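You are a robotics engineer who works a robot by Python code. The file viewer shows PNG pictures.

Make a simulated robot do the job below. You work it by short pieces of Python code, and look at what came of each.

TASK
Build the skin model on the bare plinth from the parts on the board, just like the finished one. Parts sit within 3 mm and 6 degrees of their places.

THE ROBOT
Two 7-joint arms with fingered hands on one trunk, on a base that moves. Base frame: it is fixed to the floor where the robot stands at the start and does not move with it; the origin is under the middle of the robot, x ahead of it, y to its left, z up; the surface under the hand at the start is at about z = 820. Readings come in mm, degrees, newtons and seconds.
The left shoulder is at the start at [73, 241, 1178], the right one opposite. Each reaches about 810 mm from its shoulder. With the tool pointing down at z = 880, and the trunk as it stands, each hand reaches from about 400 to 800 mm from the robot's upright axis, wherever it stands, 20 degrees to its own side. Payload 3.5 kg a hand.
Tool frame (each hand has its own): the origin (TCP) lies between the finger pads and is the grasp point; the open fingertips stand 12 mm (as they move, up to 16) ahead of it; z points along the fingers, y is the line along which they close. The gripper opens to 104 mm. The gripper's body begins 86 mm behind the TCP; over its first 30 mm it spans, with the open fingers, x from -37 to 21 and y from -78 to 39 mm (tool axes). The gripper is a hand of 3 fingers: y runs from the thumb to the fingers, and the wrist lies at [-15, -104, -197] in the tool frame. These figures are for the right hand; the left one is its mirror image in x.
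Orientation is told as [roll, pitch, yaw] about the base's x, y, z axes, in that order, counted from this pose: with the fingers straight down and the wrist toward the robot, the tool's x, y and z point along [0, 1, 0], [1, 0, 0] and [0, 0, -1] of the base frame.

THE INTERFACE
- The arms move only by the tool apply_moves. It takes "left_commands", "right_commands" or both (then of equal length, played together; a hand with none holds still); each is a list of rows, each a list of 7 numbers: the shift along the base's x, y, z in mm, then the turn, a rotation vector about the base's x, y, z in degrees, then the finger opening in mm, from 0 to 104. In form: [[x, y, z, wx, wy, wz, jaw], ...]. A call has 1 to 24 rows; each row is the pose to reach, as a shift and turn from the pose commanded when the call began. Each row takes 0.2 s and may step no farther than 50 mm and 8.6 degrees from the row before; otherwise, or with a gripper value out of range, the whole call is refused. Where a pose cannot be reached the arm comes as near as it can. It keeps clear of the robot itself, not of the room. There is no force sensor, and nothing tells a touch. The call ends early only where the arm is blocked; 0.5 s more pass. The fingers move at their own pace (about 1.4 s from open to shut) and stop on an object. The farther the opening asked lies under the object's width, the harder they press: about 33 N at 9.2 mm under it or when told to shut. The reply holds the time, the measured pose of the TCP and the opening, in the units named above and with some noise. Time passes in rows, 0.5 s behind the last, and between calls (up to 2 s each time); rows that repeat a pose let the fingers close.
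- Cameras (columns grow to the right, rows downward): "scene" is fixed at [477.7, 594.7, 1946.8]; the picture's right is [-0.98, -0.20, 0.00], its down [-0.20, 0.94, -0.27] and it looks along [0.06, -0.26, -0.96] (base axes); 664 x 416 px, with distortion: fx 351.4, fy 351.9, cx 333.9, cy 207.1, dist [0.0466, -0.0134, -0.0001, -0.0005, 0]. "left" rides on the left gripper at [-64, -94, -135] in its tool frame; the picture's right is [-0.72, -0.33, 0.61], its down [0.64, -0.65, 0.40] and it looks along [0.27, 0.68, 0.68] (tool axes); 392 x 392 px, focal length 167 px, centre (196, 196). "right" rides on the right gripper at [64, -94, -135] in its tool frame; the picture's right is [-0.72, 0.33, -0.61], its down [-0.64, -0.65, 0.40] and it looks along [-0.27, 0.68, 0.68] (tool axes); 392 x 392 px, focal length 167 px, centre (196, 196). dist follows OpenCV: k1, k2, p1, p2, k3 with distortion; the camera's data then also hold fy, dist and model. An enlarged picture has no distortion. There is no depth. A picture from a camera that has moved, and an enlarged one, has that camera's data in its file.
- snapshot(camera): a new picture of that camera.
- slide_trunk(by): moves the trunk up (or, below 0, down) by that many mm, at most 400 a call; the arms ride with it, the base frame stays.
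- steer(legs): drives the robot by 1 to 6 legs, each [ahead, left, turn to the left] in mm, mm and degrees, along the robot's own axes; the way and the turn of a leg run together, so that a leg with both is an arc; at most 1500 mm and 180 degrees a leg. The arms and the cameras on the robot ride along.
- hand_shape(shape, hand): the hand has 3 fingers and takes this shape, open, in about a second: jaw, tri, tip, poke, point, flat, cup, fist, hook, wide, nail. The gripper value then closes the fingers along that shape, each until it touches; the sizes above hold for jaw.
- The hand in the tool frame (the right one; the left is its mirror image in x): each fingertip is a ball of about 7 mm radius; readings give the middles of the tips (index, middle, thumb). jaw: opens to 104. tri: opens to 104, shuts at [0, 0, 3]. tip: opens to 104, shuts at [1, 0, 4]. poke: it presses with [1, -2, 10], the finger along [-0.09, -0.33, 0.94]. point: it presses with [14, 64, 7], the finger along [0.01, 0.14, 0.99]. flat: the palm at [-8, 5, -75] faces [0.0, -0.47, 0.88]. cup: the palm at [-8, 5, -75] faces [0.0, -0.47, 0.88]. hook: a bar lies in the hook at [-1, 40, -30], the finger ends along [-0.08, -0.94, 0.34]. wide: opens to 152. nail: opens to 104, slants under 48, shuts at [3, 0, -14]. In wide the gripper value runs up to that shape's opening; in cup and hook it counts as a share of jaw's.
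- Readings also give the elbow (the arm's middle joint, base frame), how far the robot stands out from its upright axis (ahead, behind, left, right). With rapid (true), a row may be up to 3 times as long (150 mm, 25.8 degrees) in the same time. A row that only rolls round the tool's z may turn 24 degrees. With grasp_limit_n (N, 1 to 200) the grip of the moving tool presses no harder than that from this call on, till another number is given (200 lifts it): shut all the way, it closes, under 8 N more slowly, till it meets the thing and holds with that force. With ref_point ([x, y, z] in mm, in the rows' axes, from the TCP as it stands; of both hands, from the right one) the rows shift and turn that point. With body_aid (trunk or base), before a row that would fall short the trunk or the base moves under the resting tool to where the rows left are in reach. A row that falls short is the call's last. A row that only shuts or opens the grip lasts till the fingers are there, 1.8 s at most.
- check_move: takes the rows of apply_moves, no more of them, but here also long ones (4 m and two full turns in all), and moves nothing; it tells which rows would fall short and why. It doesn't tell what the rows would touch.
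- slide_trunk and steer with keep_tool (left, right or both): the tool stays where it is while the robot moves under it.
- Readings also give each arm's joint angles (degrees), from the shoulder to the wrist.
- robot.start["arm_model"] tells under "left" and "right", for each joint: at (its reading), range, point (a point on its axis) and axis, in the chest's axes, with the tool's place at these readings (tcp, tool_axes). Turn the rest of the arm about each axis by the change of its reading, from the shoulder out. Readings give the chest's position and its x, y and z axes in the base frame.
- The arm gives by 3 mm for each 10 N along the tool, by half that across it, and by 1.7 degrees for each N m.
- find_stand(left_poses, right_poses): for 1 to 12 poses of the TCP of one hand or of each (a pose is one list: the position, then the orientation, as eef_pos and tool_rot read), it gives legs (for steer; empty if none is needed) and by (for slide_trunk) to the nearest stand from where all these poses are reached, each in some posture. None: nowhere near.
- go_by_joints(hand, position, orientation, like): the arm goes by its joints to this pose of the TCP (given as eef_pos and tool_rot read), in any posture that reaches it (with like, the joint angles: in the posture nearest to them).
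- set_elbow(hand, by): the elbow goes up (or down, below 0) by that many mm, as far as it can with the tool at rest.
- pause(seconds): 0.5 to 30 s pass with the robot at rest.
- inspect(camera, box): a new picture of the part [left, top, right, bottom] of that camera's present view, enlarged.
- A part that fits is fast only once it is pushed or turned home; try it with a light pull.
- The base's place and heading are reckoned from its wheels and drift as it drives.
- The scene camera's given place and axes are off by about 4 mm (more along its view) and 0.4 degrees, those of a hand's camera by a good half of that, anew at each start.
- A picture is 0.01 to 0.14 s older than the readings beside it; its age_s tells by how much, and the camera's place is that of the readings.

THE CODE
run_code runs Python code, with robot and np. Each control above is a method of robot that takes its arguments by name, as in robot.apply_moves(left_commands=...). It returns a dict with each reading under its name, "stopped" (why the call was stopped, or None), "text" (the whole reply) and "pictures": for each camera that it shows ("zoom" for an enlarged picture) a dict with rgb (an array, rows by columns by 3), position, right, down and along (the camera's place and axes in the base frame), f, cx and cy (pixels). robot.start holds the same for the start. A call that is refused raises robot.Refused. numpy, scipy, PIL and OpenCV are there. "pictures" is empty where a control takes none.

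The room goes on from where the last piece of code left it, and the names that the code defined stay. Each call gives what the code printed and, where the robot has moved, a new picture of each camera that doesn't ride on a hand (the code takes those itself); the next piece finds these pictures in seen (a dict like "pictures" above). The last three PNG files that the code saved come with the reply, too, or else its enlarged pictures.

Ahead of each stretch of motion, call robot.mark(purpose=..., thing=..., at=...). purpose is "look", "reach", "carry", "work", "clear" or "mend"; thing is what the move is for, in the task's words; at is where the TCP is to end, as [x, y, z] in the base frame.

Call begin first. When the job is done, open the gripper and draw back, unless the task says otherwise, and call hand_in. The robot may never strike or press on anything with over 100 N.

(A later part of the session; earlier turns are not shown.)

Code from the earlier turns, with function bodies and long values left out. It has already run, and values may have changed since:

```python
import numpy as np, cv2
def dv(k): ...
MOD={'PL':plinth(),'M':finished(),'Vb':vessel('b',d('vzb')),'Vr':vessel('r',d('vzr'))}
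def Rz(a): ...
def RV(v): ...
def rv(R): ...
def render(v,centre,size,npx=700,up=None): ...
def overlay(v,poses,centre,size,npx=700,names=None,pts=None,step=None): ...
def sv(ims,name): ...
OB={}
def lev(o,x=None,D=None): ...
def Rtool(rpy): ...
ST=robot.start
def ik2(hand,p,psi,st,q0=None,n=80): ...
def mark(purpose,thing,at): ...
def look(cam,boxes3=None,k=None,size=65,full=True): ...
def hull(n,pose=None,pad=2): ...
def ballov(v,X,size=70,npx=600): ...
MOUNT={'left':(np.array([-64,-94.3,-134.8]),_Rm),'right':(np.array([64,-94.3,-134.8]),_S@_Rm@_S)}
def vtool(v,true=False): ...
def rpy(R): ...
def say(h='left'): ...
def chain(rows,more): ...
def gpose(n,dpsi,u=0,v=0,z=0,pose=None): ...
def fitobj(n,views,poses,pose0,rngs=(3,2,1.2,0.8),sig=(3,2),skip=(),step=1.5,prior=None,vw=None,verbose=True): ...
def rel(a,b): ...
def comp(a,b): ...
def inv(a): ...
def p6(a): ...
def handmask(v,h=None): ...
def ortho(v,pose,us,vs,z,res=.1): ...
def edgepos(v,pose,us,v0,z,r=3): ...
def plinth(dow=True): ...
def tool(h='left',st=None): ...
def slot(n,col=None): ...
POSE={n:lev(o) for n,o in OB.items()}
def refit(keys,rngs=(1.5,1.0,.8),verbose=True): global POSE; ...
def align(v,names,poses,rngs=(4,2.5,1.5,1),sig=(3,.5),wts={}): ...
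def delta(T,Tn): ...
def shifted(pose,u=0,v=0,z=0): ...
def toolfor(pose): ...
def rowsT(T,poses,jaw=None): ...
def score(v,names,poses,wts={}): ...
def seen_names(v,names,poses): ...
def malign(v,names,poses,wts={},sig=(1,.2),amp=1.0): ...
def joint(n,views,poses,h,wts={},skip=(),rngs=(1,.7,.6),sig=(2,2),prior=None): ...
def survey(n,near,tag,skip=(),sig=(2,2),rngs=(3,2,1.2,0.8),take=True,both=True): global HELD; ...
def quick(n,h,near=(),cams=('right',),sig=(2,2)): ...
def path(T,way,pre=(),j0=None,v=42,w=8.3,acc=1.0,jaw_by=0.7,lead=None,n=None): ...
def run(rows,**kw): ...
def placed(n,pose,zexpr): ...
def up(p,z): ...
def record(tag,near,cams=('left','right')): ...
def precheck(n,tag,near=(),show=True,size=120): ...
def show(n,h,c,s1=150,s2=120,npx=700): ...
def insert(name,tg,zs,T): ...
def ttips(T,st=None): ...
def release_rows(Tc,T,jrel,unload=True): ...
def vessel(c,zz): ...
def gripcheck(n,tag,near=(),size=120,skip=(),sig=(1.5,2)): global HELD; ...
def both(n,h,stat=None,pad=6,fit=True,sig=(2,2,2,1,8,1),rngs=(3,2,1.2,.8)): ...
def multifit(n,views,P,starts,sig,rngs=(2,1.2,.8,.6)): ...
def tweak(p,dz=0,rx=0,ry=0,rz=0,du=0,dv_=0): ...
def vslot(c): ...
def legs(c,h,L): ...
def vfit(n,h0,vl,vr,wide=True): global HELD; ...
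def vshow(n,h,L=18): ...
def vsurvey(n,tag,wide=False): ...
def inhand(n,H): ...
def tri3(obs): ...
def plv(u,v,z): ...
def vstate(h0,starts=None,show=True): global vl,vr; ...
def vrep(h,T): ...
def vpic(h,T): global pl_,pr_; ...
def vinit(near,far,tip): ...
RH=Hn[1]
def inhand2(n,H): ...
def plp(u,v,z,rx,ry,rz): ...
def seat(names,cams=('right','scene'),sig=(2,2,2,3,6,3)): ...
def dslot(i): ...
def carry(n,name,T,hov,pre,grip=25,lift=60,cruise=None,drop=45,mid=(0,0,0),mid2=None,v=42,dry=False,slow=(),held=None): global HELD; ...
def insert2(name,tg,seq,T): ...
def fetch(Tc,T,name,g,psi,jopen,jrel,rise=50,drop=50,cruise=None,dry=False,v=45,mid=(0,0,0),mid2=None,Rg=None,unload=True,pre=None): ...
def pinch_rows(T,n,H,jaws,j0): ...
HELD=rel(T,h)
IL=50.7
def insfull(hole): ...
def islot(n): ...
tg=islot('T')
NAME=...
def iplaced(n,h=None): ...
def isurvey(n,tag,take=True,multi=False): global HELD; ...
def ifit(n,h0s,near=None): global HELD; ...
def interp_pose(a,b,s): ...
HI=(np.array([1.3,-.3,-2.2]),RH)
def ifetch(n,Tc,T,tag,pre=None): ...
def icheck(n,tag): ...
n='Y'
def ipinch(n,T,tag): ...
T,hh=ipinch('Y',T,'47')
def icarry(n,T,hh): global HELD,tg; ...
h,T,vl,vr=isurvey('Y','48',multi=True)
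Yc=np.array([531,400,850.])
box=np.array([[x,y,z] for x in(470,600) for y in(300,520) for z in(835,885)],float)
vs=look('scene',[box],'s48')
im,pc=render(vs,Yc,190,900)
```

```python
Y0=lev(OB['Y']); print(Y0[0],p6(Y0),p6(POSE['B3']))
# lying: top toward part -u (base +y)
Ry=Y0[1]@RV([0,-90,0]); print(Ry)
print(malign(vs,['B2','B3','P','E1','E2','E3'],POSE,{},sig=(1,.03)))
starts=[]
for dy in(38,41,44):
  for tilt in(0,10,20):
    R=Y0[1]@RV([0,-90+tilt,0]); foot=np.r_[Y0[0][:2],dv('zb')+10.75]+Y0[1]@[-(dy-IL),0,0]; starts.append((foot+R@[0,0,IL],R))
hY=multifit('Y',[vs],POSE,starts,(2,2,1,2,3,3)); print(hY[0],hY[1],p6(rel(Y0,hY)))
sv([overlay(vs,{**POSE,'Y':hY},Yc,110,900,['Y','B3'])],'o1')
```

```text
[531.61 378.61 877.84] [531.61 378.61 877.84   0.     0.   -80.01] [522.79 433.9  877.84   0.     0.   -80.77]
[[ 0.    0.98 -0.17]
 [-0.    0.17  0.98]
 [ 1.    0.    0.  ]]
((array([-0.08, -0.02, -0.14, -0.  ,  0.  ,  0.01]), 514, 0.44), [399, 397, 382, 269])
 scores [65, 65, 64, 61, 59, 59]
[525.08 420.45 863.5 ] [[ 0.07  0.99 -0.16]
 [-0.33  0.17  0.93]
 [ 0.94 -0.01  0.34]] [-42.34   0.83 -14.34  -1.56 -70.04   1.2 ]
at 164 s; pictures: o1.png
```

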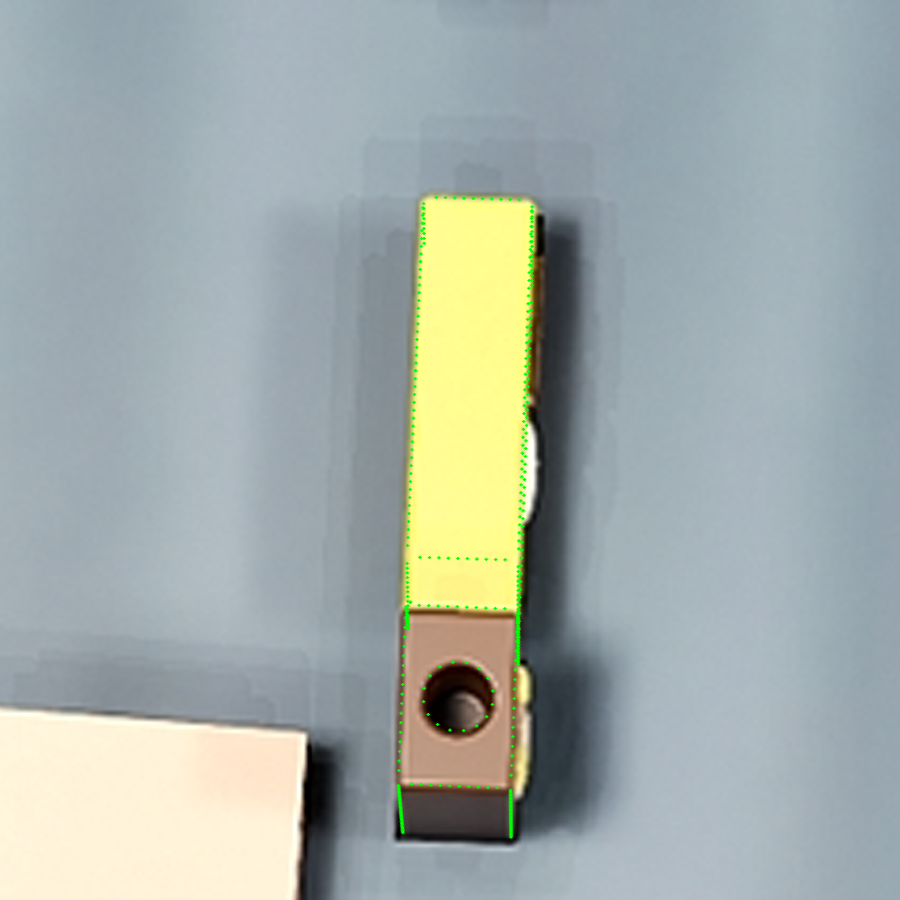

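```python
box=np.array([[x,y,z] for x in(500,560) for y in(340,450) for z in(835,885)],float)
wl=look('left',[box],'tmp',size=65); wr=look('right',[box],'tmp2',size=65); wl['own']=vl['own']; wr['own']=vr['own']
sv([overlay(wl,{**POSE},Yc,150,800),overlay(wr,{**POSE},Yc,150,800)],'o1'); sv([cv2.resize(wl['full'],(784,784)),cv2.resize(wr['full'],(784,784))],'o2')
```

```text
at 164 s; pictures: o1.png, o2.png
```

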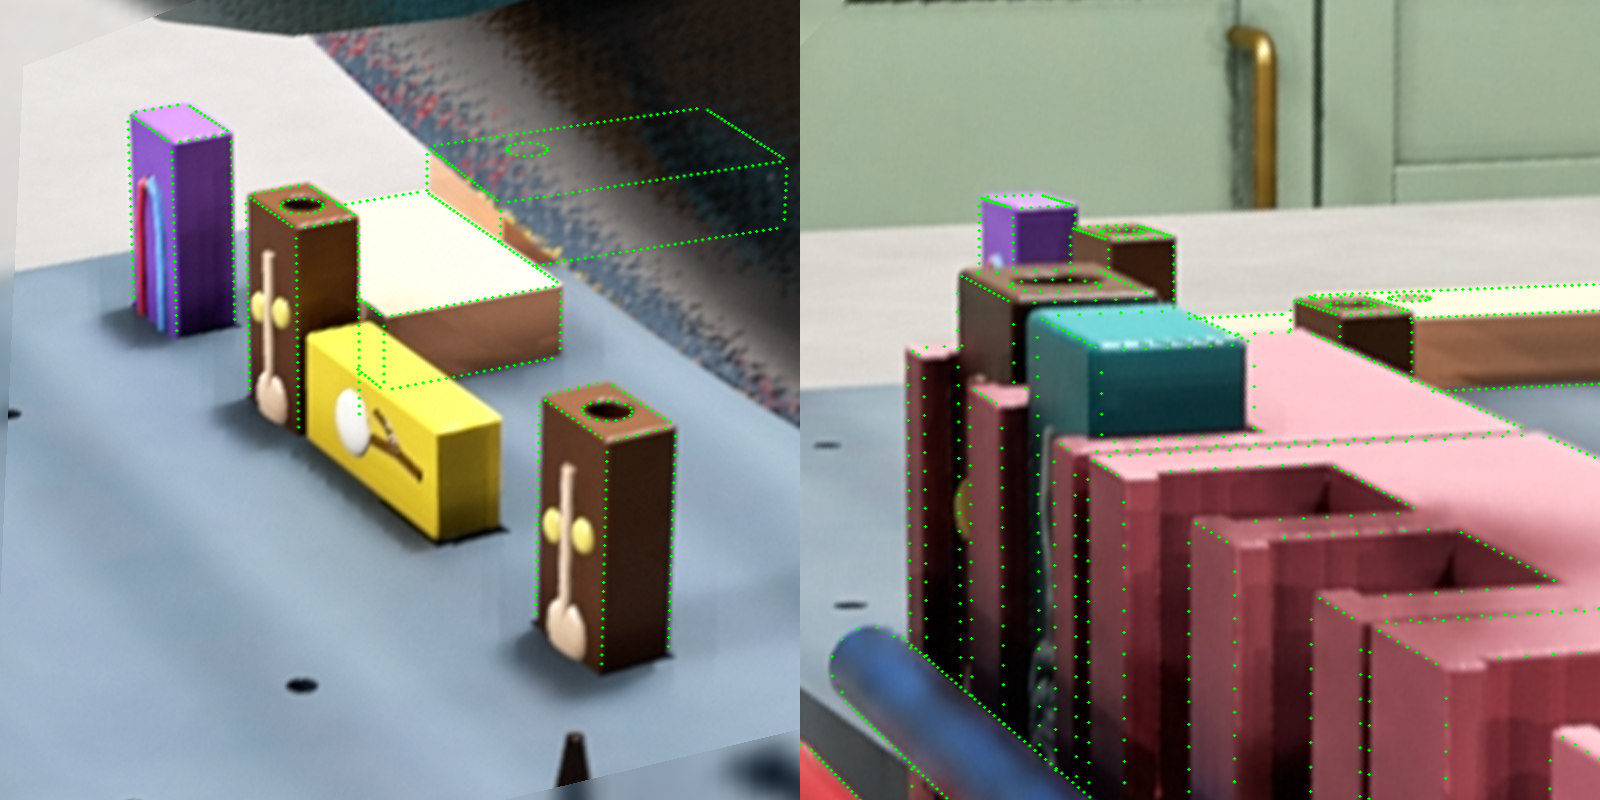

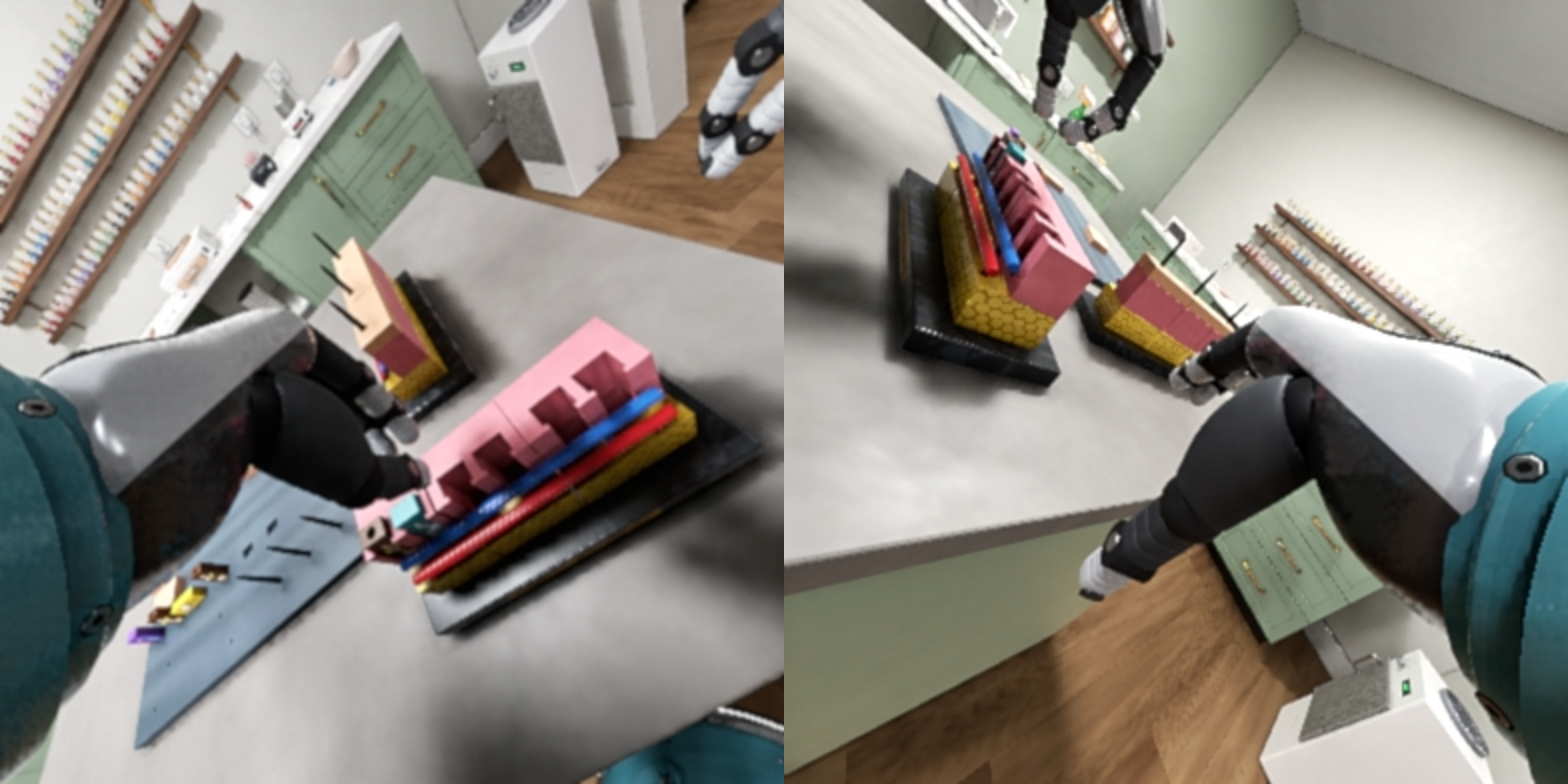

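```python
print(malign(wl,['B2','B3','P','E1','H3'],POSE,{},sig=(.3,.1),amp=.3))
starts=[]
for dy in(38,41,44):
  for tilt in(0,4,8):
    R=Y0[1]@RV([0,-90+tilt,0]); foot=np.r_[Y0[0][:2],dv('zb')+10.75]+Y0[1]@[-(dy-IL),0,0]; starts.append((foot+R@[0,0,IL],R))
hY=multifit('Y',[vs,wl],POSE,starts,(2,2,2,3,3,3)); print(hY[0],hY[1],p6(rel(Y0,hY)),'vs B3',rel(POSE['B3'],hY)[0])
sv([overlay(vs,{**POSE,'Y':hY},Yc,110,700,['Y','B3']),overlay(wl,{**POSE,'Y':hY},Yc,90,700,['Y','B3'])],'o1')
print(robot.start['arm_model']['left'])
```

```text
((array([-0.11, -0.17,  0.03,  0.09, -0.06, -0.01]), 362, 0.89), [275, 275, 275, 275])
 scores [131, 131, 130, 130, 129, 129]
[525.25 420.57 846.81] [[-0.03  0.98 -0.17]
 [-0.03  0.17  0.98]
 [ 1.    0.03  0.02]] [-42.43   1.02 -31.03  56.39 -87.6  -56.53] vs B3 [ 13.55   0.29 -31.03]
{'at': [19.15, 62.05, 27.86, 130.68, 69.83, -104.86, 25.08], 'range': [[-66.0, 170.0], [-23.0, 147.0], [-147.0, 147.0], [2.0, 144.0], [-164.0, 164.0], [-115.0, 115.0], [-172.0, 172.0]], 'point': [[20.0, 173.5, 0.0], [20.0, 240.5, 0.0], [33.9, 320.4, -40.1], [86.5, 513.2, -114.0], [141.3, 500.1, -39.2], [222.8, 422.5, 113.0], [262.0, 422.5, 74.5]], 'axis': [[0.0, -1.0, 0.0], [0.9447, 0.0, 0.3281], [-0.1538, -0.8834, 0.4427], [0.6977, -0.4143, -0.5845], [-0.4304, 0.4098, -0.8043], [-0.2971, -0.9057, -0.3024], [-0.7135, 0.0001, 0.7007]], 'slides': [False, False, False, False, False, False, False], 'tcp': [355.3, 407.4, -66.6], 'tool_axes': [[0.0001, 1.0, 0.0], [0.989, -0.0001, 0.1482], [0.1482, 0.0, -0.989]]}
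at 164 s; pictures: o1.png
```

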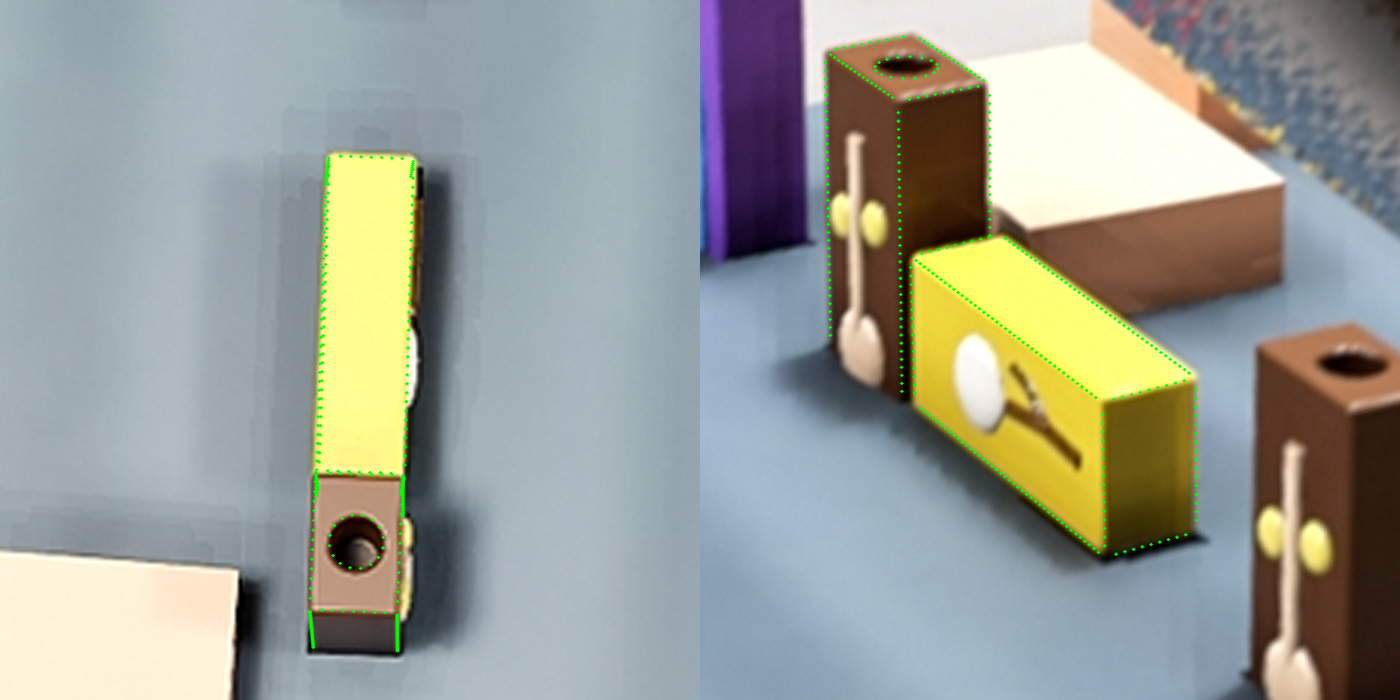

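```python
Ry=Rz(p6(Y0)[5]-0.2)@RV([0,-90,0]); hYl=(np.r_[hY[0][:2],dv('zb')+10.75],Ry); POSE['Y']=hYl; tg=islot('Y')
def Hgrip(beta,u0,z0,tipz=3.0):
    "insert in tool for a tool that points toward -u by beta"
    Rt=RV([0,beta,0])@RH   # tool axes in the part frame
    p=np.array([u0,0,z0])-Rt[:,2]*tipz
    return inv((p,Rt))
q0=np.array(ST['left_joint angles'],float)
for beta in(45,55,65,75,90):
    H=Hgrip(beta,3,-15); A=comp(hYl,inv(H)); B=comp(shifted(tg,z=5),inv(H)); C_=comp(shifted(tg,z=-18),inv(H))
    print(beta,'dir',inv(H)[1][:,2],'pick',A[0],rpy(A[1]),'place',B[0],rpy(B[1]))
    for X in(A,B,C_):
        q,e,m,el=ik2('left',X[0],X[1],ST,q0=q0,n=150); print('    ',np.round(q),round(e,1),round(m),el)
```

```text
45 dir [-0.71  0.   -0.71] pick [527.44 407.88 851.09] [-45.    -0.     9.79] place [ 431.2  -102.42  965.7 ] [45.    0.    4.59]
     [ 36.  98. -83.  86.  38.  32. 102.] 0.0 49 [ 226.2   498.86 1196.55]
     [ 115.  -20. -122.   76.   92. -108.   93.] 0.2 3 [ 357.8     7.6  1246.74]
     [ 111.  -20. -123.   75.   88. -109.   94.] 0.2 3 [ 361.49    5.94 1226.21]
55 dir [-0.82  0.   -0.57] pick [527.51 407.49 851.42] [-35.     0.     9.79] place [ 431.22 -102.75  965.3 ] [55.    0.    4.59]
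     [ 26. 103. -71.  94.  41.  20.  96.] 0.0 44 [ 226.6   496.41 1220.76]
     [ 111.  -23. -126.   65.   90. -115.   83.] 25.3 0 [ 353.69   -3.31 1220.94]
     [ 106.  -23. -126.   63.   86. -115.   84.] 26.4 0 [ 355.99   -3.98 1199.18]
65 dir [-0.91  0.   -0.42] pick [527.59 407.04 851.69] [-25.     0.     9.79] place [ 431.24 -103.01  964.84] [65.    0.    4.59]
     [  72.  104. -102.  101.  116.   -9.    7.] 0.1 43 [ 188.48  507.4  1196.  ]
     [ 105.  -23. -130.   55.   86. -115.   73.] 68.7 0 [ 357.24   -3.21 1191.77]
     [  99.  -23. -129.   53.   81. -115.   73.] 70.1 0 [ 357.08   -3.24 1167.48]
75 dir [-0.97  0.   -0.26] pick [527.67 406.56 851.87] [-15.     0.     9.79] place [ 431.26 -103.19  964.35] [75.    0.    4.59]
     [ 61. 104. -89. 107.  60. -16.  61.] 0.0 37 [ 196.81  505.12 1207.78]
     [  97.  -23. -132.   46.   77. -115.   62.] 109.7 0 [ 356.81   -2.23 1153.98]
     [  91.  -23. -131.   42.   70. -115.   61.] 111.0 0 [ 352.34   -1.35 1126.05]
90 dir [-1.  0. -0.] pick [527.8  405.79 851.97] [0.   0.   9.79] place [ 431.27 -103.29  963.58] [90.    0.    4.59]
     [ 64. 101. -88. 114.  40. -37.  71.] 0.0 30 [ 207.93  503.51 1198.34]
     [  79.  -23. -123.   29.   39. -115.   37.] 154.9 0 [ 335.84    1.52 1076.44]
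     [  66.  -23.  -95.   20.   -5. -115.   26.] 154.4 0 [ 312.79    4.27 1037.7 ]
at 164 s; pictures: none, as the robot has not moved
```

```python
HY=Hgrip(65,4.5,-15.5); A=comp(hYl,inv(HY)); qA,e,m,el=ik2('left',A[0],A[1],ST,q0=np.array([110,103,-121,118,45,-50,61.]),n=40); print(A[0],rpy(A[1]),qA,e)
for x,y in((480,420),(470,460),(485,380),(600,380),(600,340)):
  for psi in(9.4,-15,-40,-65):
    S_=(np.array([x,y,dv('zb')+IL]),Rz(psi-90)); B=comp(S_,inv(HY)); q,e,m,el=ik2('left',B[0],B[1],ST,q0=qA,n=120); C_=comp(S_,inv(HI)); q2,e2,m2,_=ik2('left',C_[0],C_[1],ST,q0=q,n=80)
    print(x,y,psi,np.round(q).astype(int),round(e,1),round(m),'cam',np.round(B[0]+B[1]@MOUNT['left'][0]),'| top grip',np.round(q2).astype(int),round(e2,1),round(m2))
```

```text
[527.67 406.55 853.19] [-25.     0.     9.79] [  82.45  104.82 -109.28  100.83  107.46  -12.45   13.64] 0.04845116831205451
480 420 9.4 [  68   73 -102  120   11 -114   62] 0.2 1 cam [413. 250. 871.] | top grip [ 64 112 -88 123  43 -35  69] 0.0 21
480 420 -15 [ 42  85 -86 131 -15 -96  54] 0.1 13 cam [348. 293. 871.] | top grip [ 22 118 -64 114  48   0  55] 0.0 29
480 420 -40 [ 37  99 -94 131 -41 -71  63] 0.1 13 cam [307. 361. 871.] | top grip [ 25 114 -64 103  -8  23  90] 0.0 33
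480 420 -65 [ 119  139 -140  120   -5    3  -13] 0.2 7 cam [298. 439. 871.] | top grip [  7 111 -48  91  -5  44  70] 0.0 36
470 460 9.4 [  56   80  -90  121    6 -108   60] 0.1 7 cam [403. 290. 871.] | top grip [ 55 116 -85 118  45 -24  66] 0.0 26
470 460 -15 [ 42  92 -90 130 -17 -89  59] 0.1 14 cam [338. 333. 871.] | top grip [ 23 119 -69 109  30   8  72] 0.0 28
470 460 -40 [ 35 103 -96 127 -47 -67  72] 0.1 17 cam [297. 401. 871.] | top grip [ 48 112 -81  96 -24  32  99] 0.0 35
470 460 -65 [ 108  133 -137  114   39   14  -51] 0.1 10 cam [288. 479. 871.] | top grip [  5 112 -52  83   1  51  62] 0.0 35
485 380 9.4 [  87   62 -123  119   23 -115   73] 11.8 0 cam [418. 210. 871.] | top grip [ 74 108 -93 127  40 -45  72] 0.1 17
485 380 -15 [  39   78  -79  132  -14 -103   49] 0.1 12 cam [353. 253. 871.] | top grip [ 34 113 -66 120  53 -13  49] 0.0 24
485 380 -40 [ 38  93 -91 135 -37 -77  55] 0.1 9 cam [312. 321. 871.] | top grip [  9 117 -52 109  11  16  77] 0.0 30
485 380 -65 [  87  112 -135  126  -73  -36   69] 0.3 12 cam [303. 399. 871.] | top grip [ 39 104 -64  98 -35  43  96] 0.0 43
600 380 9.4 [  80   56 -106   93   19 -104   55] 0.1 11 cam [533. 210. 871.] | top grip [ 72  90 -83 104  53 -47  58] 0.0 40
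600 380 -15 [ 57  70 -83 111  -5 -89  42] 0.0 26 cam [468. 253. 871.] | top grip [ 58  92 -70  96  81 -33  12] 0.0 48
600 380 -40 [ 52  85 -87 117 -22 -61  46] 0.0 27 cam [427. 321. 871.] | top grip [ 55  88 -64  83 116 -42 -42] 0.0 48
600 380 -65 [ 52  94 -92 110 -61 -34  74] 0.0 34 cam [418. 399. 871.] | top grip [ 41  76 -35  67 -65  69 109] 0.0 46
600 340 9.4 [  87   48 -115   92   27 -106   61] 0.1 9 cam [533. 170. 871.] | top grip [ 77  87 -87 108  48 -52  65] 0.0 36
600 340 -15 [ 58  64 -83 111  -5 -95  40] 0.1 20 cam [468. 213. 871.] | top grip [ 58  89 -68 101  71 -37  24] 0.0 43
600 340 -40 [ 53  80 -86 119 -20 -68  42] 0.0 25 cam [427. 281. 871.] | top grip [ 61  87 -69  90 107 -40 -31] 0.0 54
600 340 -65 [ 51  91 -90 115 -50 -37  61] 0.0 29 cam [418. 359. 871.] | top grip [-44 117   6  75  -4  44  83] 0.1 22
at 164 s; pictures: none, as the robot has not moved
```

```python
T=tool(); Rm=lambda r,y: Rtool([r,0,y])
A4=(A[0]-A[1][:,2]*4,A[1])
way=[((452,-10,992),Rm(-3,6),16),((508,180,968),Rm(-12,9),26),((524,360,930),Rm(-23,9.8),28),(A[0]+[0,4,32],A[1],28),(A4[0],A[1],28)]
rows=path(T,way,v=46,lead=1,acc=1.7); print(len(rows)); mark('mend',NAME['Y'],A4[0]); run(rows); say()
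def lview(n,tag,wn=.02,pose=None):
    v=look('left',[hull(n,pose,pad=6)],'l'+tag); handmask(v); v['tiles']+=look('left',[hull(k) for k in POSE if k!=n],size=130)['tiles']
    print(malign(v,[k for k in POSE],POSE if pose is None else {**POSE,n:pose},{**{k:.5 for k in POSE},'M':.1,n:wn})); return v,vtool(v,True)
v,T=lview('Y','49',.1); hh=fitobj('Y',[v],POSE,POSE['Y'],sig=(1,1,.1,.3,.3,2),rngs=(1.5,1,.8,.6)); print('moved',p6(rel(POSE['Y'],hh))); print('tips in part',(ttips(T)-hh[0])@hh[1]); print(delta(T,comp(hh,inv(HY))))
sv([overlay(v,{**POSE,'Y':hh},shifted(hh,z=-15)[0],90,700)],'o2')
```

```text
15
t 167.6 left [527.18 410.36 855.94] [-25.28  -0.01   9.79] jaw 26.0 [[-6.0, 19.6, 3.4], [11.2, 21.1, 4.1], [-0.7, -22.0, 3.0]] q [113, 110, -129, 100, 96, -24, 17] base [-1.8, -2.6, -16.9] chest z 1186.3
((array([ 0.02, -0.93, -1.11, -0.14,  0.05, -0.02]), 482, 0.93), [154, 153, 146, 69])
 fit Y [('l', 112, 1.06)] sd [0.13 0.07 0.1  0.24 0.21 0.24]
moved [ 0.04  0.1  -0.16 -0.71 -0.27 -0.38]
tips in part [[ 10.27  20.46 -17.3 ]
 [  2.34  21.74  -2.  ]
 [  8.69 -21.2  -12.77]]
[-0.19 -3.7  -3.72  0.15 -0.39 -0.61]
at 168 s; pictures: scene, o2.png
```

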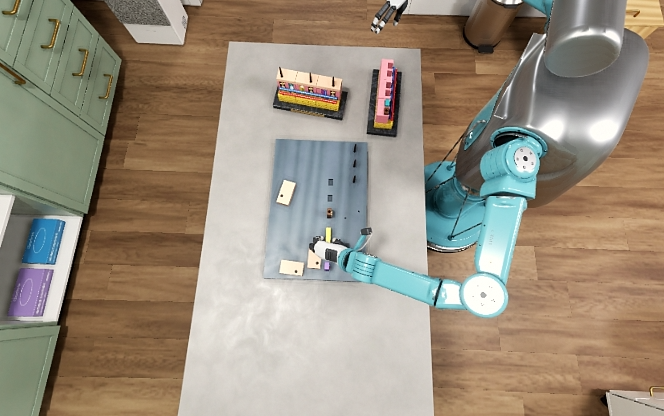

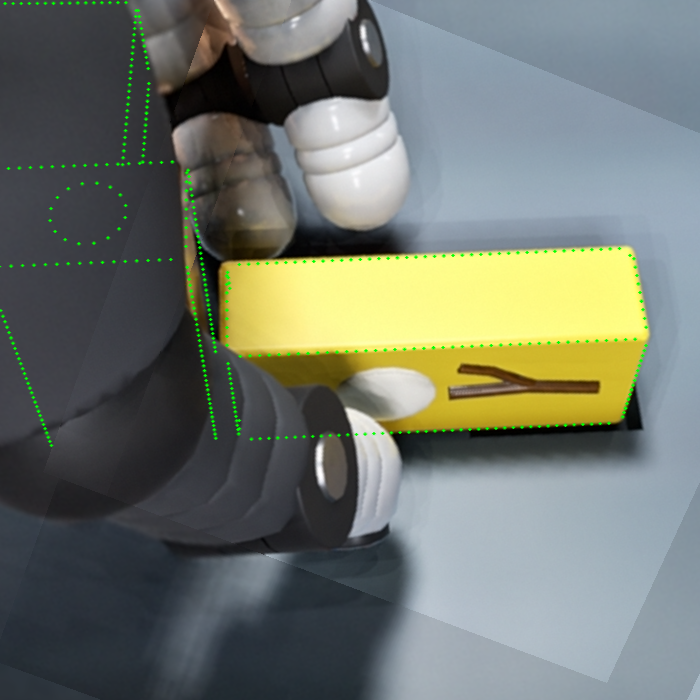

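```python
POSE['Y']=(np.r_[hh[0][:2],hYl[0][2]],hYl[1]); A=comp(POSE['Y'],inv(HY)); dl=delta(T,A); dl[3:]=0; dl[2]+=.2
rows=[list(dl*.7)+[22],list(dl*.93)+[18]]+[list(dl*.93)+[j] for j in(14.5,11,8)]
mark('mend',NAME['Y'],A[0]); run(rows); say()
v,T=lview('Y','50',.02); hh=fitobj('Y',[v],POSE,POSE['Y'],sig=(1,1,.3,1,1,3),rngs=(1.5,1,.8,.6)); print('moved',p6(rel(POSE['Y'],hh))); print('tips in part',(ttips(T)-hh[0])@hh[1]); print(delta(T,comp(hh,inv(HY))))
sv([overlay(v,{**POSE,'Y':hh},shifted(hh,z=-15)[0],90,700)],'o2')
```

```text
t 169.5 left [528.03 405.33 853.3 ] [-25.19  -0.04   9.79] jaw 12.5 [[-6.9, 11.9, 2.9], [11.3, 13.0, 2.9], [-0.7, -9.7, 1.0]] q [112, 109, -130, 100, 94, -22, 19] base [-1.8, -2.6, -16.9] chest z 1186.3
((array([-0.68, -1.08, -0.64,  0.07,  0.1 , -0.13]), 341, 0.83), [122, 122, 96, 37])
 fit Y [('l', 21, 0.99)] sd [0.71 0.24 0.3  0.76 0.95 1.42]
moved [-0.02 -0.13  0.59  1.66 -0.3  -0.1 ]
tips in part [[  8.44  12.09 -23.93]
 [  0.73  13.7   -7.48]
 [  7.53  -9.3  -16.85]]
[-0.78  1.73 -0.93  0.05  0.02  1.75]
at 170 s; pictures: scene, o2.png
```

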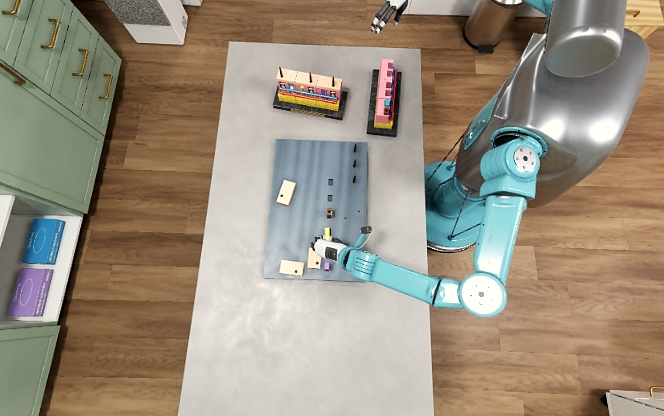

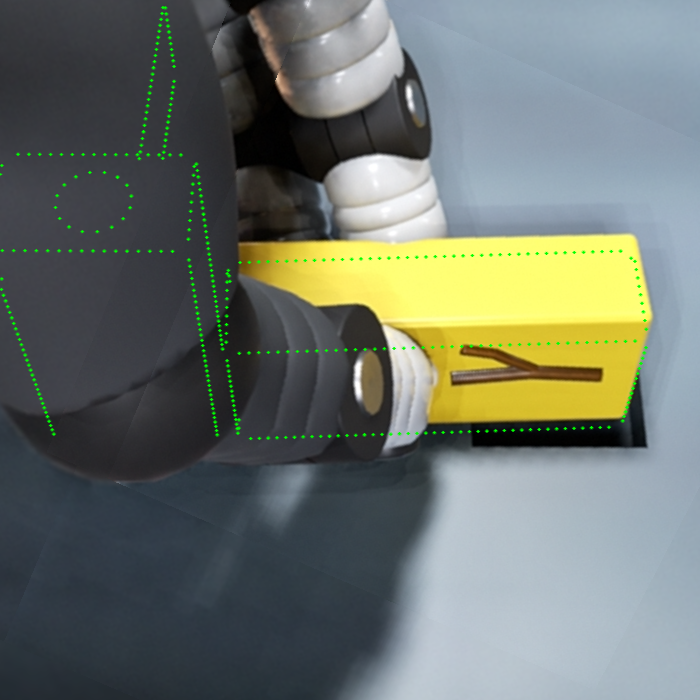

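```python
hh=multifit('Y',[v],POSE,[tweak(POSE['Y'],0,0,0,rz,0,dv_) for rz in(-12,-6,0,6) for dv_ in(0,1.5,3)],(1,3,1,6,6,3),rngs=(2,1.2,.8,.6)); print('moved',p6(rel(POSE['Y'],hh))); print('tips in part',(ttips(T)-hh[0])@hh[1]); print(delta(T,comp(hh,inv(HY))))
for k in range(3):
    r=robot.snapshot(camera='left'); print({a:r[a] for a in r if 'left_fing' in a or 'left_grip' in a})
sv([overlay(v,{**POSE,'Y':hh},shifted(hh,z=-25)[0],70,800,['Y']),render(v,shifted(hh,z=-25)[0],70,800)[0]],'o2')
```

```text
scores [44, 43, 42, 39, 39, 39]
moved [ 1.9   0.8   0.53  0.79 -1.22  3.08]
tips in part [[  6.78  11.13 -23.77]
 [ -0.58  12.91  -7.19]
 [  4.79 -10.29 -16.98]]
[ 0.33  1.98  1.19 -1.37  3.    0.9 ]
{}
{}
{}
at 170 s; pictures: o2.png
```

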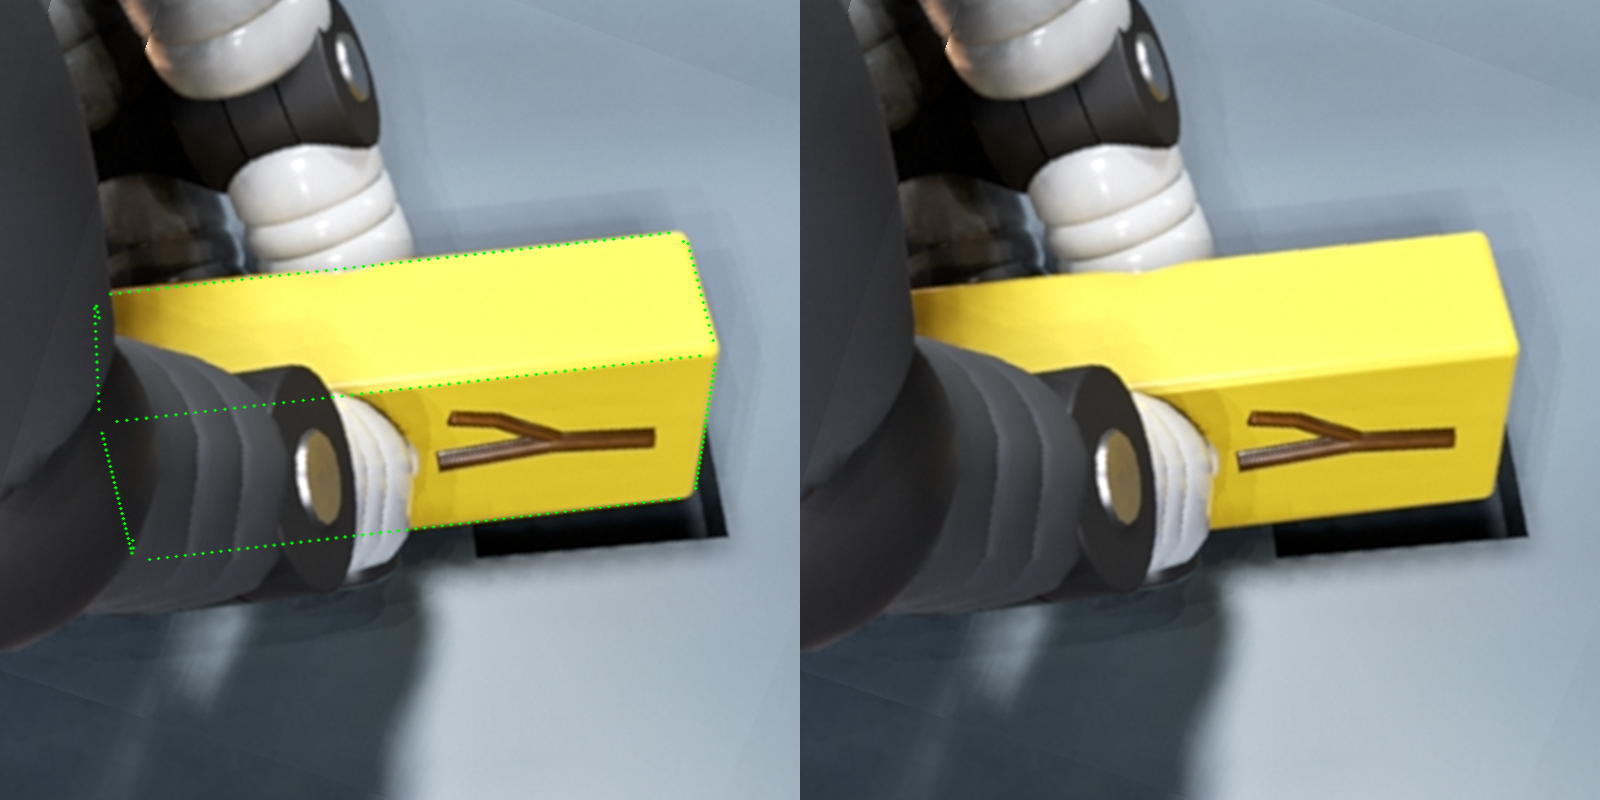

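```python
HELD=rel(T,hh); SY=(np.array([465,425,dv('zb')+IL]),Rz(-110)); B=toolfor(shifted(SY,z=6)); p=T[0]
Rs=lambda s: RV(rv(B[1]@T[1].T)*s)@T[1]
way=[(p+[0,-3,30],Rs(.03),None),(p+[-14,-6,50],Rs(.25),None),((478,418,897),Rs(.65),None),(up(B[0],6),Rs(.96),None),(B[0],B[1],None)]
rows=path(T,way,pre=[[0,-.3,3,0,0,0,8],[0,-1,10,0,0,0,8]],v=30,w=8.2,lead=1,acc=1.2); print(len(rows)); print(np.round(rows,1)); print(robot.check_move(left_commands=rows)['text'])
```

```text
16
[[  0.   -0.3   3.    0.    0.    0.    8. ]
 [  0.   -1.   10.    0.    0.    0.    8. ]
 [  0.   -2.4  24.5   1.5  -0.2  -0.4   8. ]
 [ -3.1  -4.6  41.1   8.9  -1.   -2.5   8. ]
 [ -8.8  -5.7  47.9  16.5  -1.8  -4.7   8. ]
 [-14.9  -5.9  50.   24.1  -2.6  -6.9   8. ]
 [-22.3  -3.2  49.4  31.7  -3.5  -9.1   8. ]
 [-30.7   1.7  48.1  39.3  -4.3 -11.2   8. ]
 [-39.    7.   46.3  46.9  -5.1 -13.4   8. ]
 [-46.6  11.3  44.3  54.5  -5.9 -15.6   8. ]
 [-52.5  12.9  42.1  62.1  -6.8 -17.8   8. ]
 [-57.6  13.5  39.2  69.7  -7.6 -19.9   8. ]
 [-62.3  13.9  35.5  77.3  -8.4 -22.1   8. ]
 [-65.7  14.2  30.8  84.5  -9.2 -24.2   8. ]
 [-66.4  14.3  26.1  89.3  -9.7 -25.5   8. ]
 [-66.4  14.3  21.7  91.7 -10.  -26.2   8. ]]
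every row is in reach
left fingertips at the last pose, as now bent (base frame): [[472.0, 415.0, 868.0], [476.0, 422.0, 884.0], [452.0, 425.0, 874.0]]
at 170 s; pictures: scene
```

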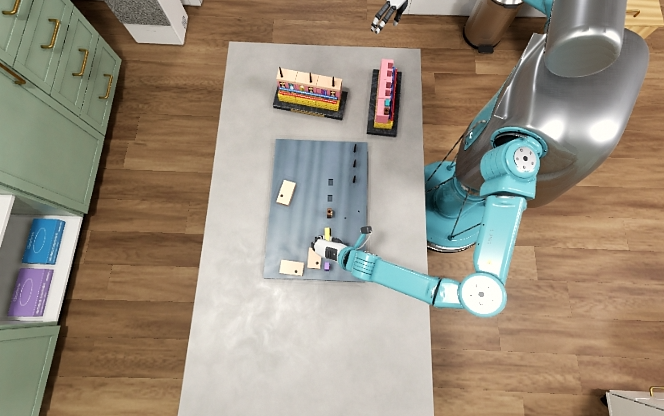

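```python
mark('mend',NAME['Y'],B[0]); run(rows); say(); POSE.pop('Y')
h0=comp(tool(),HELD)
v=look('left',[hull('Y',h0,8)],'l51'); handmask(v); v['tiles']+=look('left',[hull(k) for k in POSE],size=98)['tiles']; print(malign(v,list(POSE),{**POSE,'Y':h0},{'M':.1})); T=vtool(v,True)
w=look('scene',[hull('Y',h0,15)]+[hull(k) for k in('B2','B3','P','E1')],'s51'); w['own']=vs['own'].copy()
hh=multifit('Y',[v,w],POSE,[tweak(comp(T,HELD),0,rx,ry) for rx in(-3,0,3) for ry in(-3,0,3)],(2,2,2,4,4,4)); print('in hand',p6(rel(T,hh)),p6(HELD)); print('foot',p6(rel(SY,shifted(hh,z=-IL)))+[0,0,IL,0,0,0]); print('tips in part',(ttips(T)-hh[0])@hh[1])
sv([overlay(v,{**POSE,'Y':hh},shifted(hh,z=-25)[0],110,750),overlay(w,{**POSE,'Y':hh},shifted(hh,z=-25)[0],130,750)],'o2')
```

```text
t 173.2 left [460.95 419.19 875.46] [ 66.08   0.81 -23.4 ] jaw 12.8 [[-6.0, 11.7, 3.5], [11.3, 13.0, 2.9], [-1.3, -10.6, 2.3]] q [87, 91, -138, 133, -25, -89, 56] base [-1.8, -2.6, -16.9] chest z 1189.8
((array([ 1.27, -1.5 ,  0.78, -0.09, -0.14, -0.17]), 256, 0.64), [195, 175, 124, 86])
 scores [120, 120, 120, 120, 120, 60]
in hand [ 16.64   1.83   0.75 170.84  64.04 173.08] [ 17.13   0.02  -1.14 173.9   65.68 172.27]
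foot [-1.55 -1.87  3.22 -3.41  2.   -0.47]
tips in part [[  7.88  10.56 -21.07]
 [  0.97  11.42  -5.17]
 [  5.74 -11.87 -17.46]]
at 173 s; pictures: scene, o2.png
```

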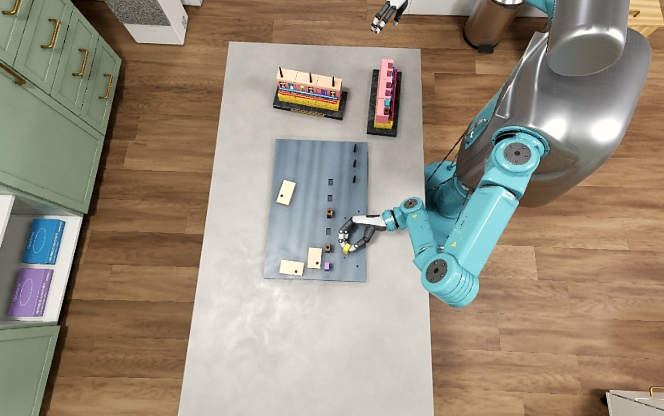

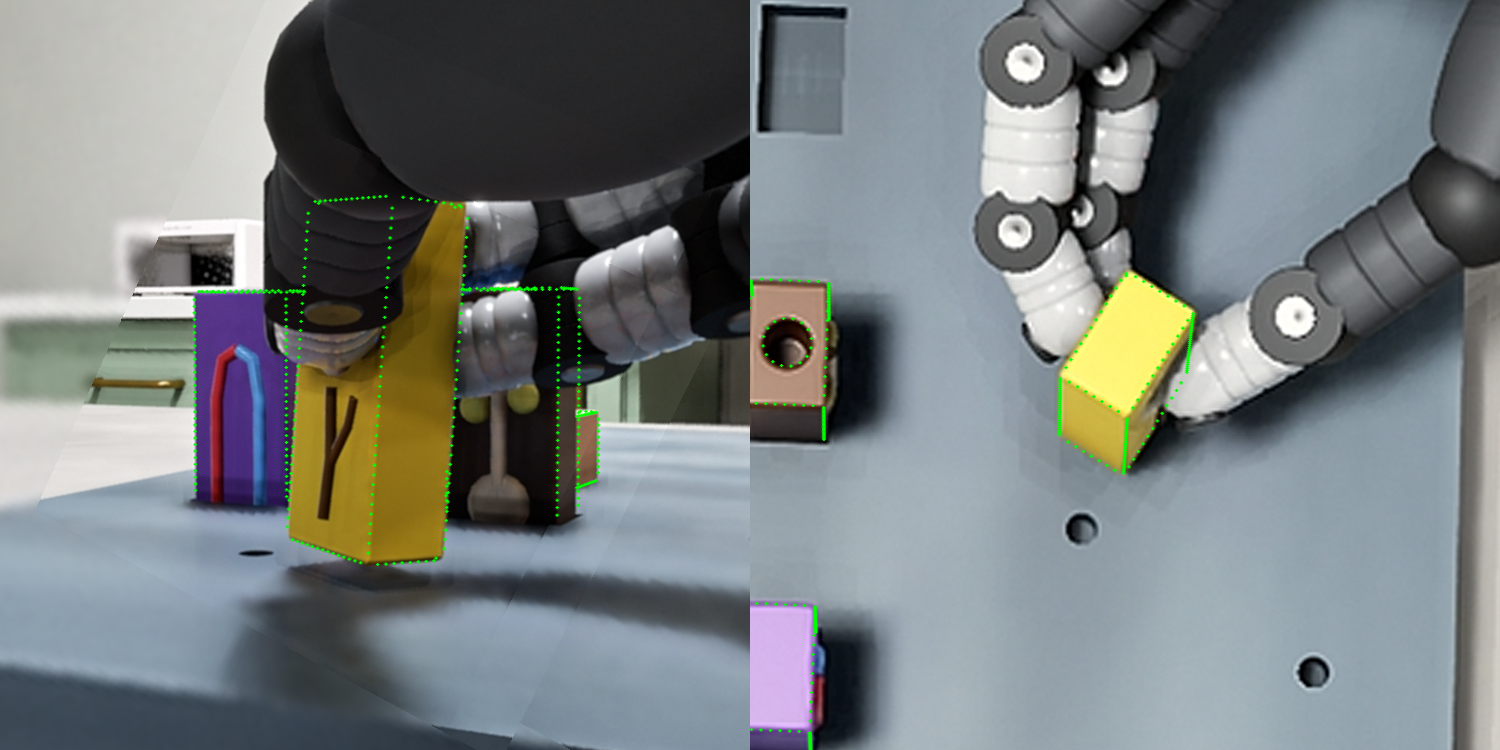

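```python
HELD=rel(T,hh); ft=shifted(hh,z=-IL)[0]; SY=(np.r_[ft[:2],dv('zb')+IL],Rz(p6(hh)[5]))
seq=[toolfor(shifted(SY,z=z)) for z in(2,.5,-.4)]; rows=rowsT(T,seq); rows+=[rows[-1][:6]+[j] for j in(12,16,32)]
mark('mend',NAME['Y'],seq[-1][0]); run(rows); say(); POSE['Y']=SY
v,T=lview('Y','52',.02)
w=look('scene',[hull('Y',SY,15)]+[hull(k) for k in('B2','B3','P','E1')],'s52'); w['own']=vs['own'].copy()
hh=multifit('Y',[v,w],POSE,[tweak(SY,0,0,0,0,a,b) for a in(-1.5,0,1.5) for b in(-1.5,0,1.5)],(2,2,.3,1,1,4)); print('moved',p6(rel(SY,hh)))
sv([overlay(v,{**POSE,'Y':hh},shifted(hh,z=-25)[0],110,750),overlay(w,{**POSE,'Y':hh},shifted(hh,z=-25)[0],130,750)],'o2')
```

```text
t 175.1 left [458.95 420.93 872.63] [ 64.13  -2.38 -23.3 ] jaw 34.9 [[-5.8, 23.1, 4.3], [10.6, 23.2, 3.4], [0.5, -25.2, 2.4]] q [86, 92, -139, 133, -28, -88, 60] base [-1.8, -2.6, -16.9] chest z 1189.9
((array([ 0.  , -0.48, -0.12,  0.07,  0.04,  0.03]), 309, 0.89), [92, 89, 74, 43])
 scores [95, 94, 91, 84, 81, 81]
moved [-0.6  -0.34  0.82 -0.36 -0.46 -1.49]
at 175 s; pictures: scene, o2.png
```

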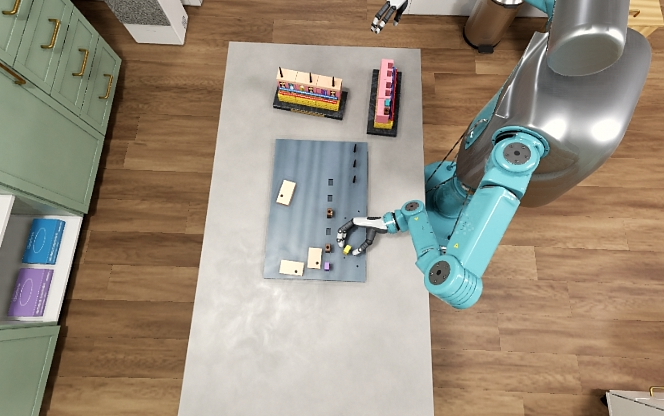

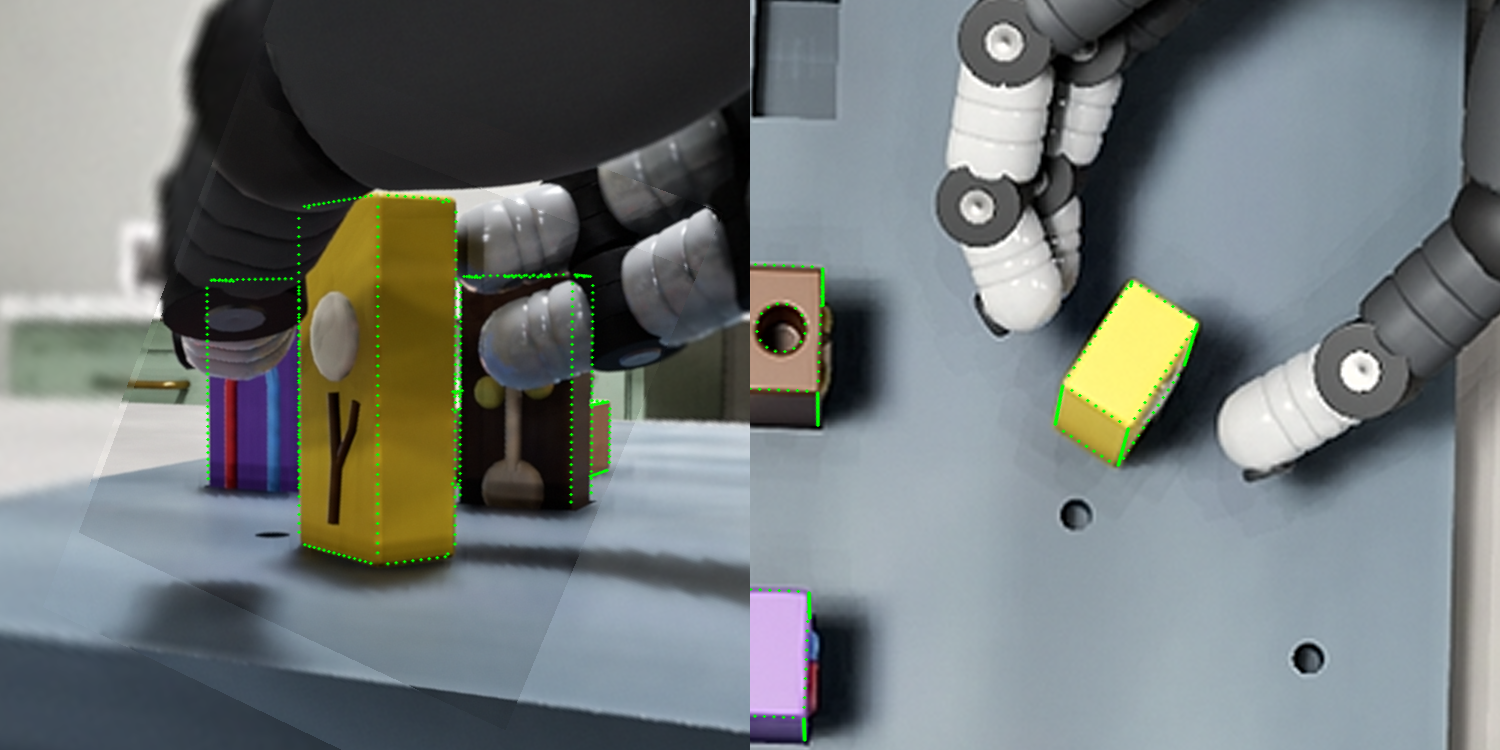

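```python
POSE['Y']=(hh[0],Rz(p6(hh)[5])); tg=islot('Y')
for beta in(30,25,-25,-30):
    H=Hgrip(beta,2*np.sign(beta),-11); A=comp(POSE['Y'],inv(H)); B=comp(shifted(tg,z=6),inv(H)); C_=comp(shifted(tg,z=-27),inv(H))
    q=np.array(ST['left_joint angles'],float); out=[]
    for X in(A,((512,250,975),B[1]),((512,150,985),B[1]),B,C_):
        q,e,m,el=ik2('left',np.array(X[0],float),X[1],ST,q0=q,n=60); out.append((np.round(q).astype(int).tolist(),round(e,1),round(m)))
    print(beta,out)
    print(robot.check_move(left_commands=rowsT(T,[A,(up(A[0],60),A[1]),(np.array([512,250,975.]),B[1]),(np.array([512,150,985.]),B[1]),B,C_]))['text'][:300])
```

```text
30 [([66, 112, -99, 131, 9, -41, 55], np.float64(0.1), 13), ([108, 68, -109, 133, 46, -104, 75], np.float64(0.1), 11), ([123, 41, -124, 126, 64, -100, 94], np.float64(0.1), 15), ([119, -11, -118, 90, 89, -99, 106], np.float64(0.1), 12), ([113, -11, -119, 89, 84, -100, 108], np.float64(0.1), 12)]
every row is in reach
left fingertips at the last pose, as now bent (base frame): [[454.0, -100.0, 932.0], [453.0, -86.0, 941.0], [406.0, -100.0, 937.0]]
25 [([67, 113, -97, 129, 17, -34, 50], np.float64(0.1), 15), ([100, 72, -99, 134, 46, -102, 73], np.float64(0.1), 10), ([121, 46, -121, 128, 61, -98, 94], np.float64(0.1), 16), ([120, -7, -117, 95, 87, -97, 110], np.float64(0.1), 16), ([114, -8, -118, 94, 82, -97, 112], np.float64(0.1), 15)]
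every row is in reach
left fingertips at the last pose, as now bent (base frame): [[454.0, -101.0, 933.0], [453.0, -85.0, 940.0], [406.0, -100.0, 937.0]]
-25 [([-3, 112, -55, 87, 28, 45, 86], np.float64(0.0), 35), ([34, 111, -48, 131, 58, -24, 84], np.float64(0.1), 13), ([36, 86, -34, 137, 51, -59, 90], np.float64(0.1), 7), ([89, 30, -92, 133, 37, -95, 131], np.float64(0.1), 11), ([87, 30, -97, 132, 31, -92, 133], np.float64(0.1), 12)]
every row is in reach
left fingertips at the last pose, as now bent (base frame): [[454.0, -98.0, 938.0], [452.0, -82.0, 931.0], [405.0, -95.0, 937.0]]
-30 [([-4, 109, -53, 81, 25, 51, 91], np.float64(0.0), 38), ([34, 112, -51, 129, 58, -16, 85], np.float64(0.1), 15), ([40, 91, -41, 137, 49, -48, 94], np.float64(0.1), 7), ([79, 33, -84, 136, 29, -95, 127], np.float64(0.1), 8), ([77, 33, -89, 134, 24, -91, 129], np.float64(0.1), 10)]
every row is in reach
left fingertips at the last pose, as now bent (base frame): [[454.0, -97.0, 938.0], [452.0, -83.0, 930.0], [405.0, -95.0, 937.0]]
at 175 s; pictures: scene
```

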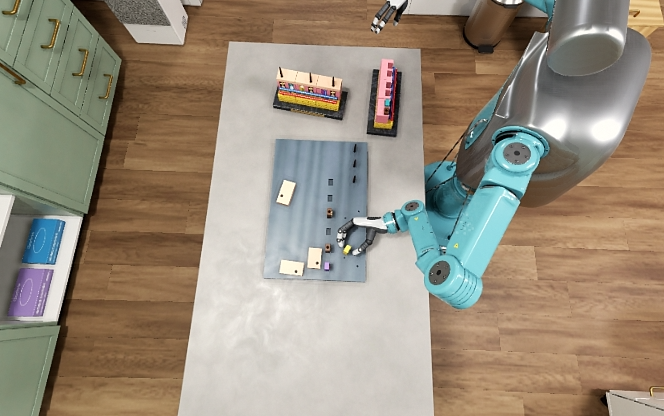

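```python
HG=Hgrip(28,2,-11); A=comp(POSE['Y'],inv(HG))
rows=path(T,[(A[0],A[1],26)],w=8.2,lead=.5,acc=1.0); print(len(rows)); mark('mend',NAME['Y'],A[0]); run(rows); say()
def gcheck(n,tag,sig=(1,1,.3,1,1,2),wn=.05,starts=None):
    v,T=lview(n,tag,wn); hh=multifit(n,[v],POSE,starts or [POSE[n]],sig,rngs=(1.8,1.2,.8,.6)); print('moved',p6(rel(POSE[n],hh))); print('tips in part',(ttips(T)-hh[0])@hh[1]); print('to grasp',delta(T,comp(hh,inv(HG))))
    sv([overlay(v,{**POSE,n:hh},shifted(hh,z=-18)[0],80,650,[n])],'o2'); return T,hh
T,hh=gcheck('Y','53',wn=.5)
```

```text
6
t 176.7 left [462.64 426.28 879.17] [ 28.05  -0.2  -21.65] jaw 27.3 [[-5.9, 20.0, 4.2], [10.8, 19.8, 2.9], [0.9, -20.9, 2.6]] q [77, 114, -106, 130, 15, -39, 46] base [-1.8, -2.6, -16.9] chest z 1189.6
((array([ 0.67, -0.93, -0.19, -0.1 ,  0.  , -0.07]), 348, 0.98), [122, 122, 115, 37])
 scores [54]
moved [-0.14  0.03 -0.09 -0.15 -0.32  0.85]
tips in part [[  6.16  20.3  -14.37]
 [ -7.92  20.16  -5.3 ]
 [  0.6  -20.58  -9.97]]
to grasp [-0.49 -0.47 -0.36 -0.16  0.43  0.46]
at 177 s; pictures: scene, o2.png
```

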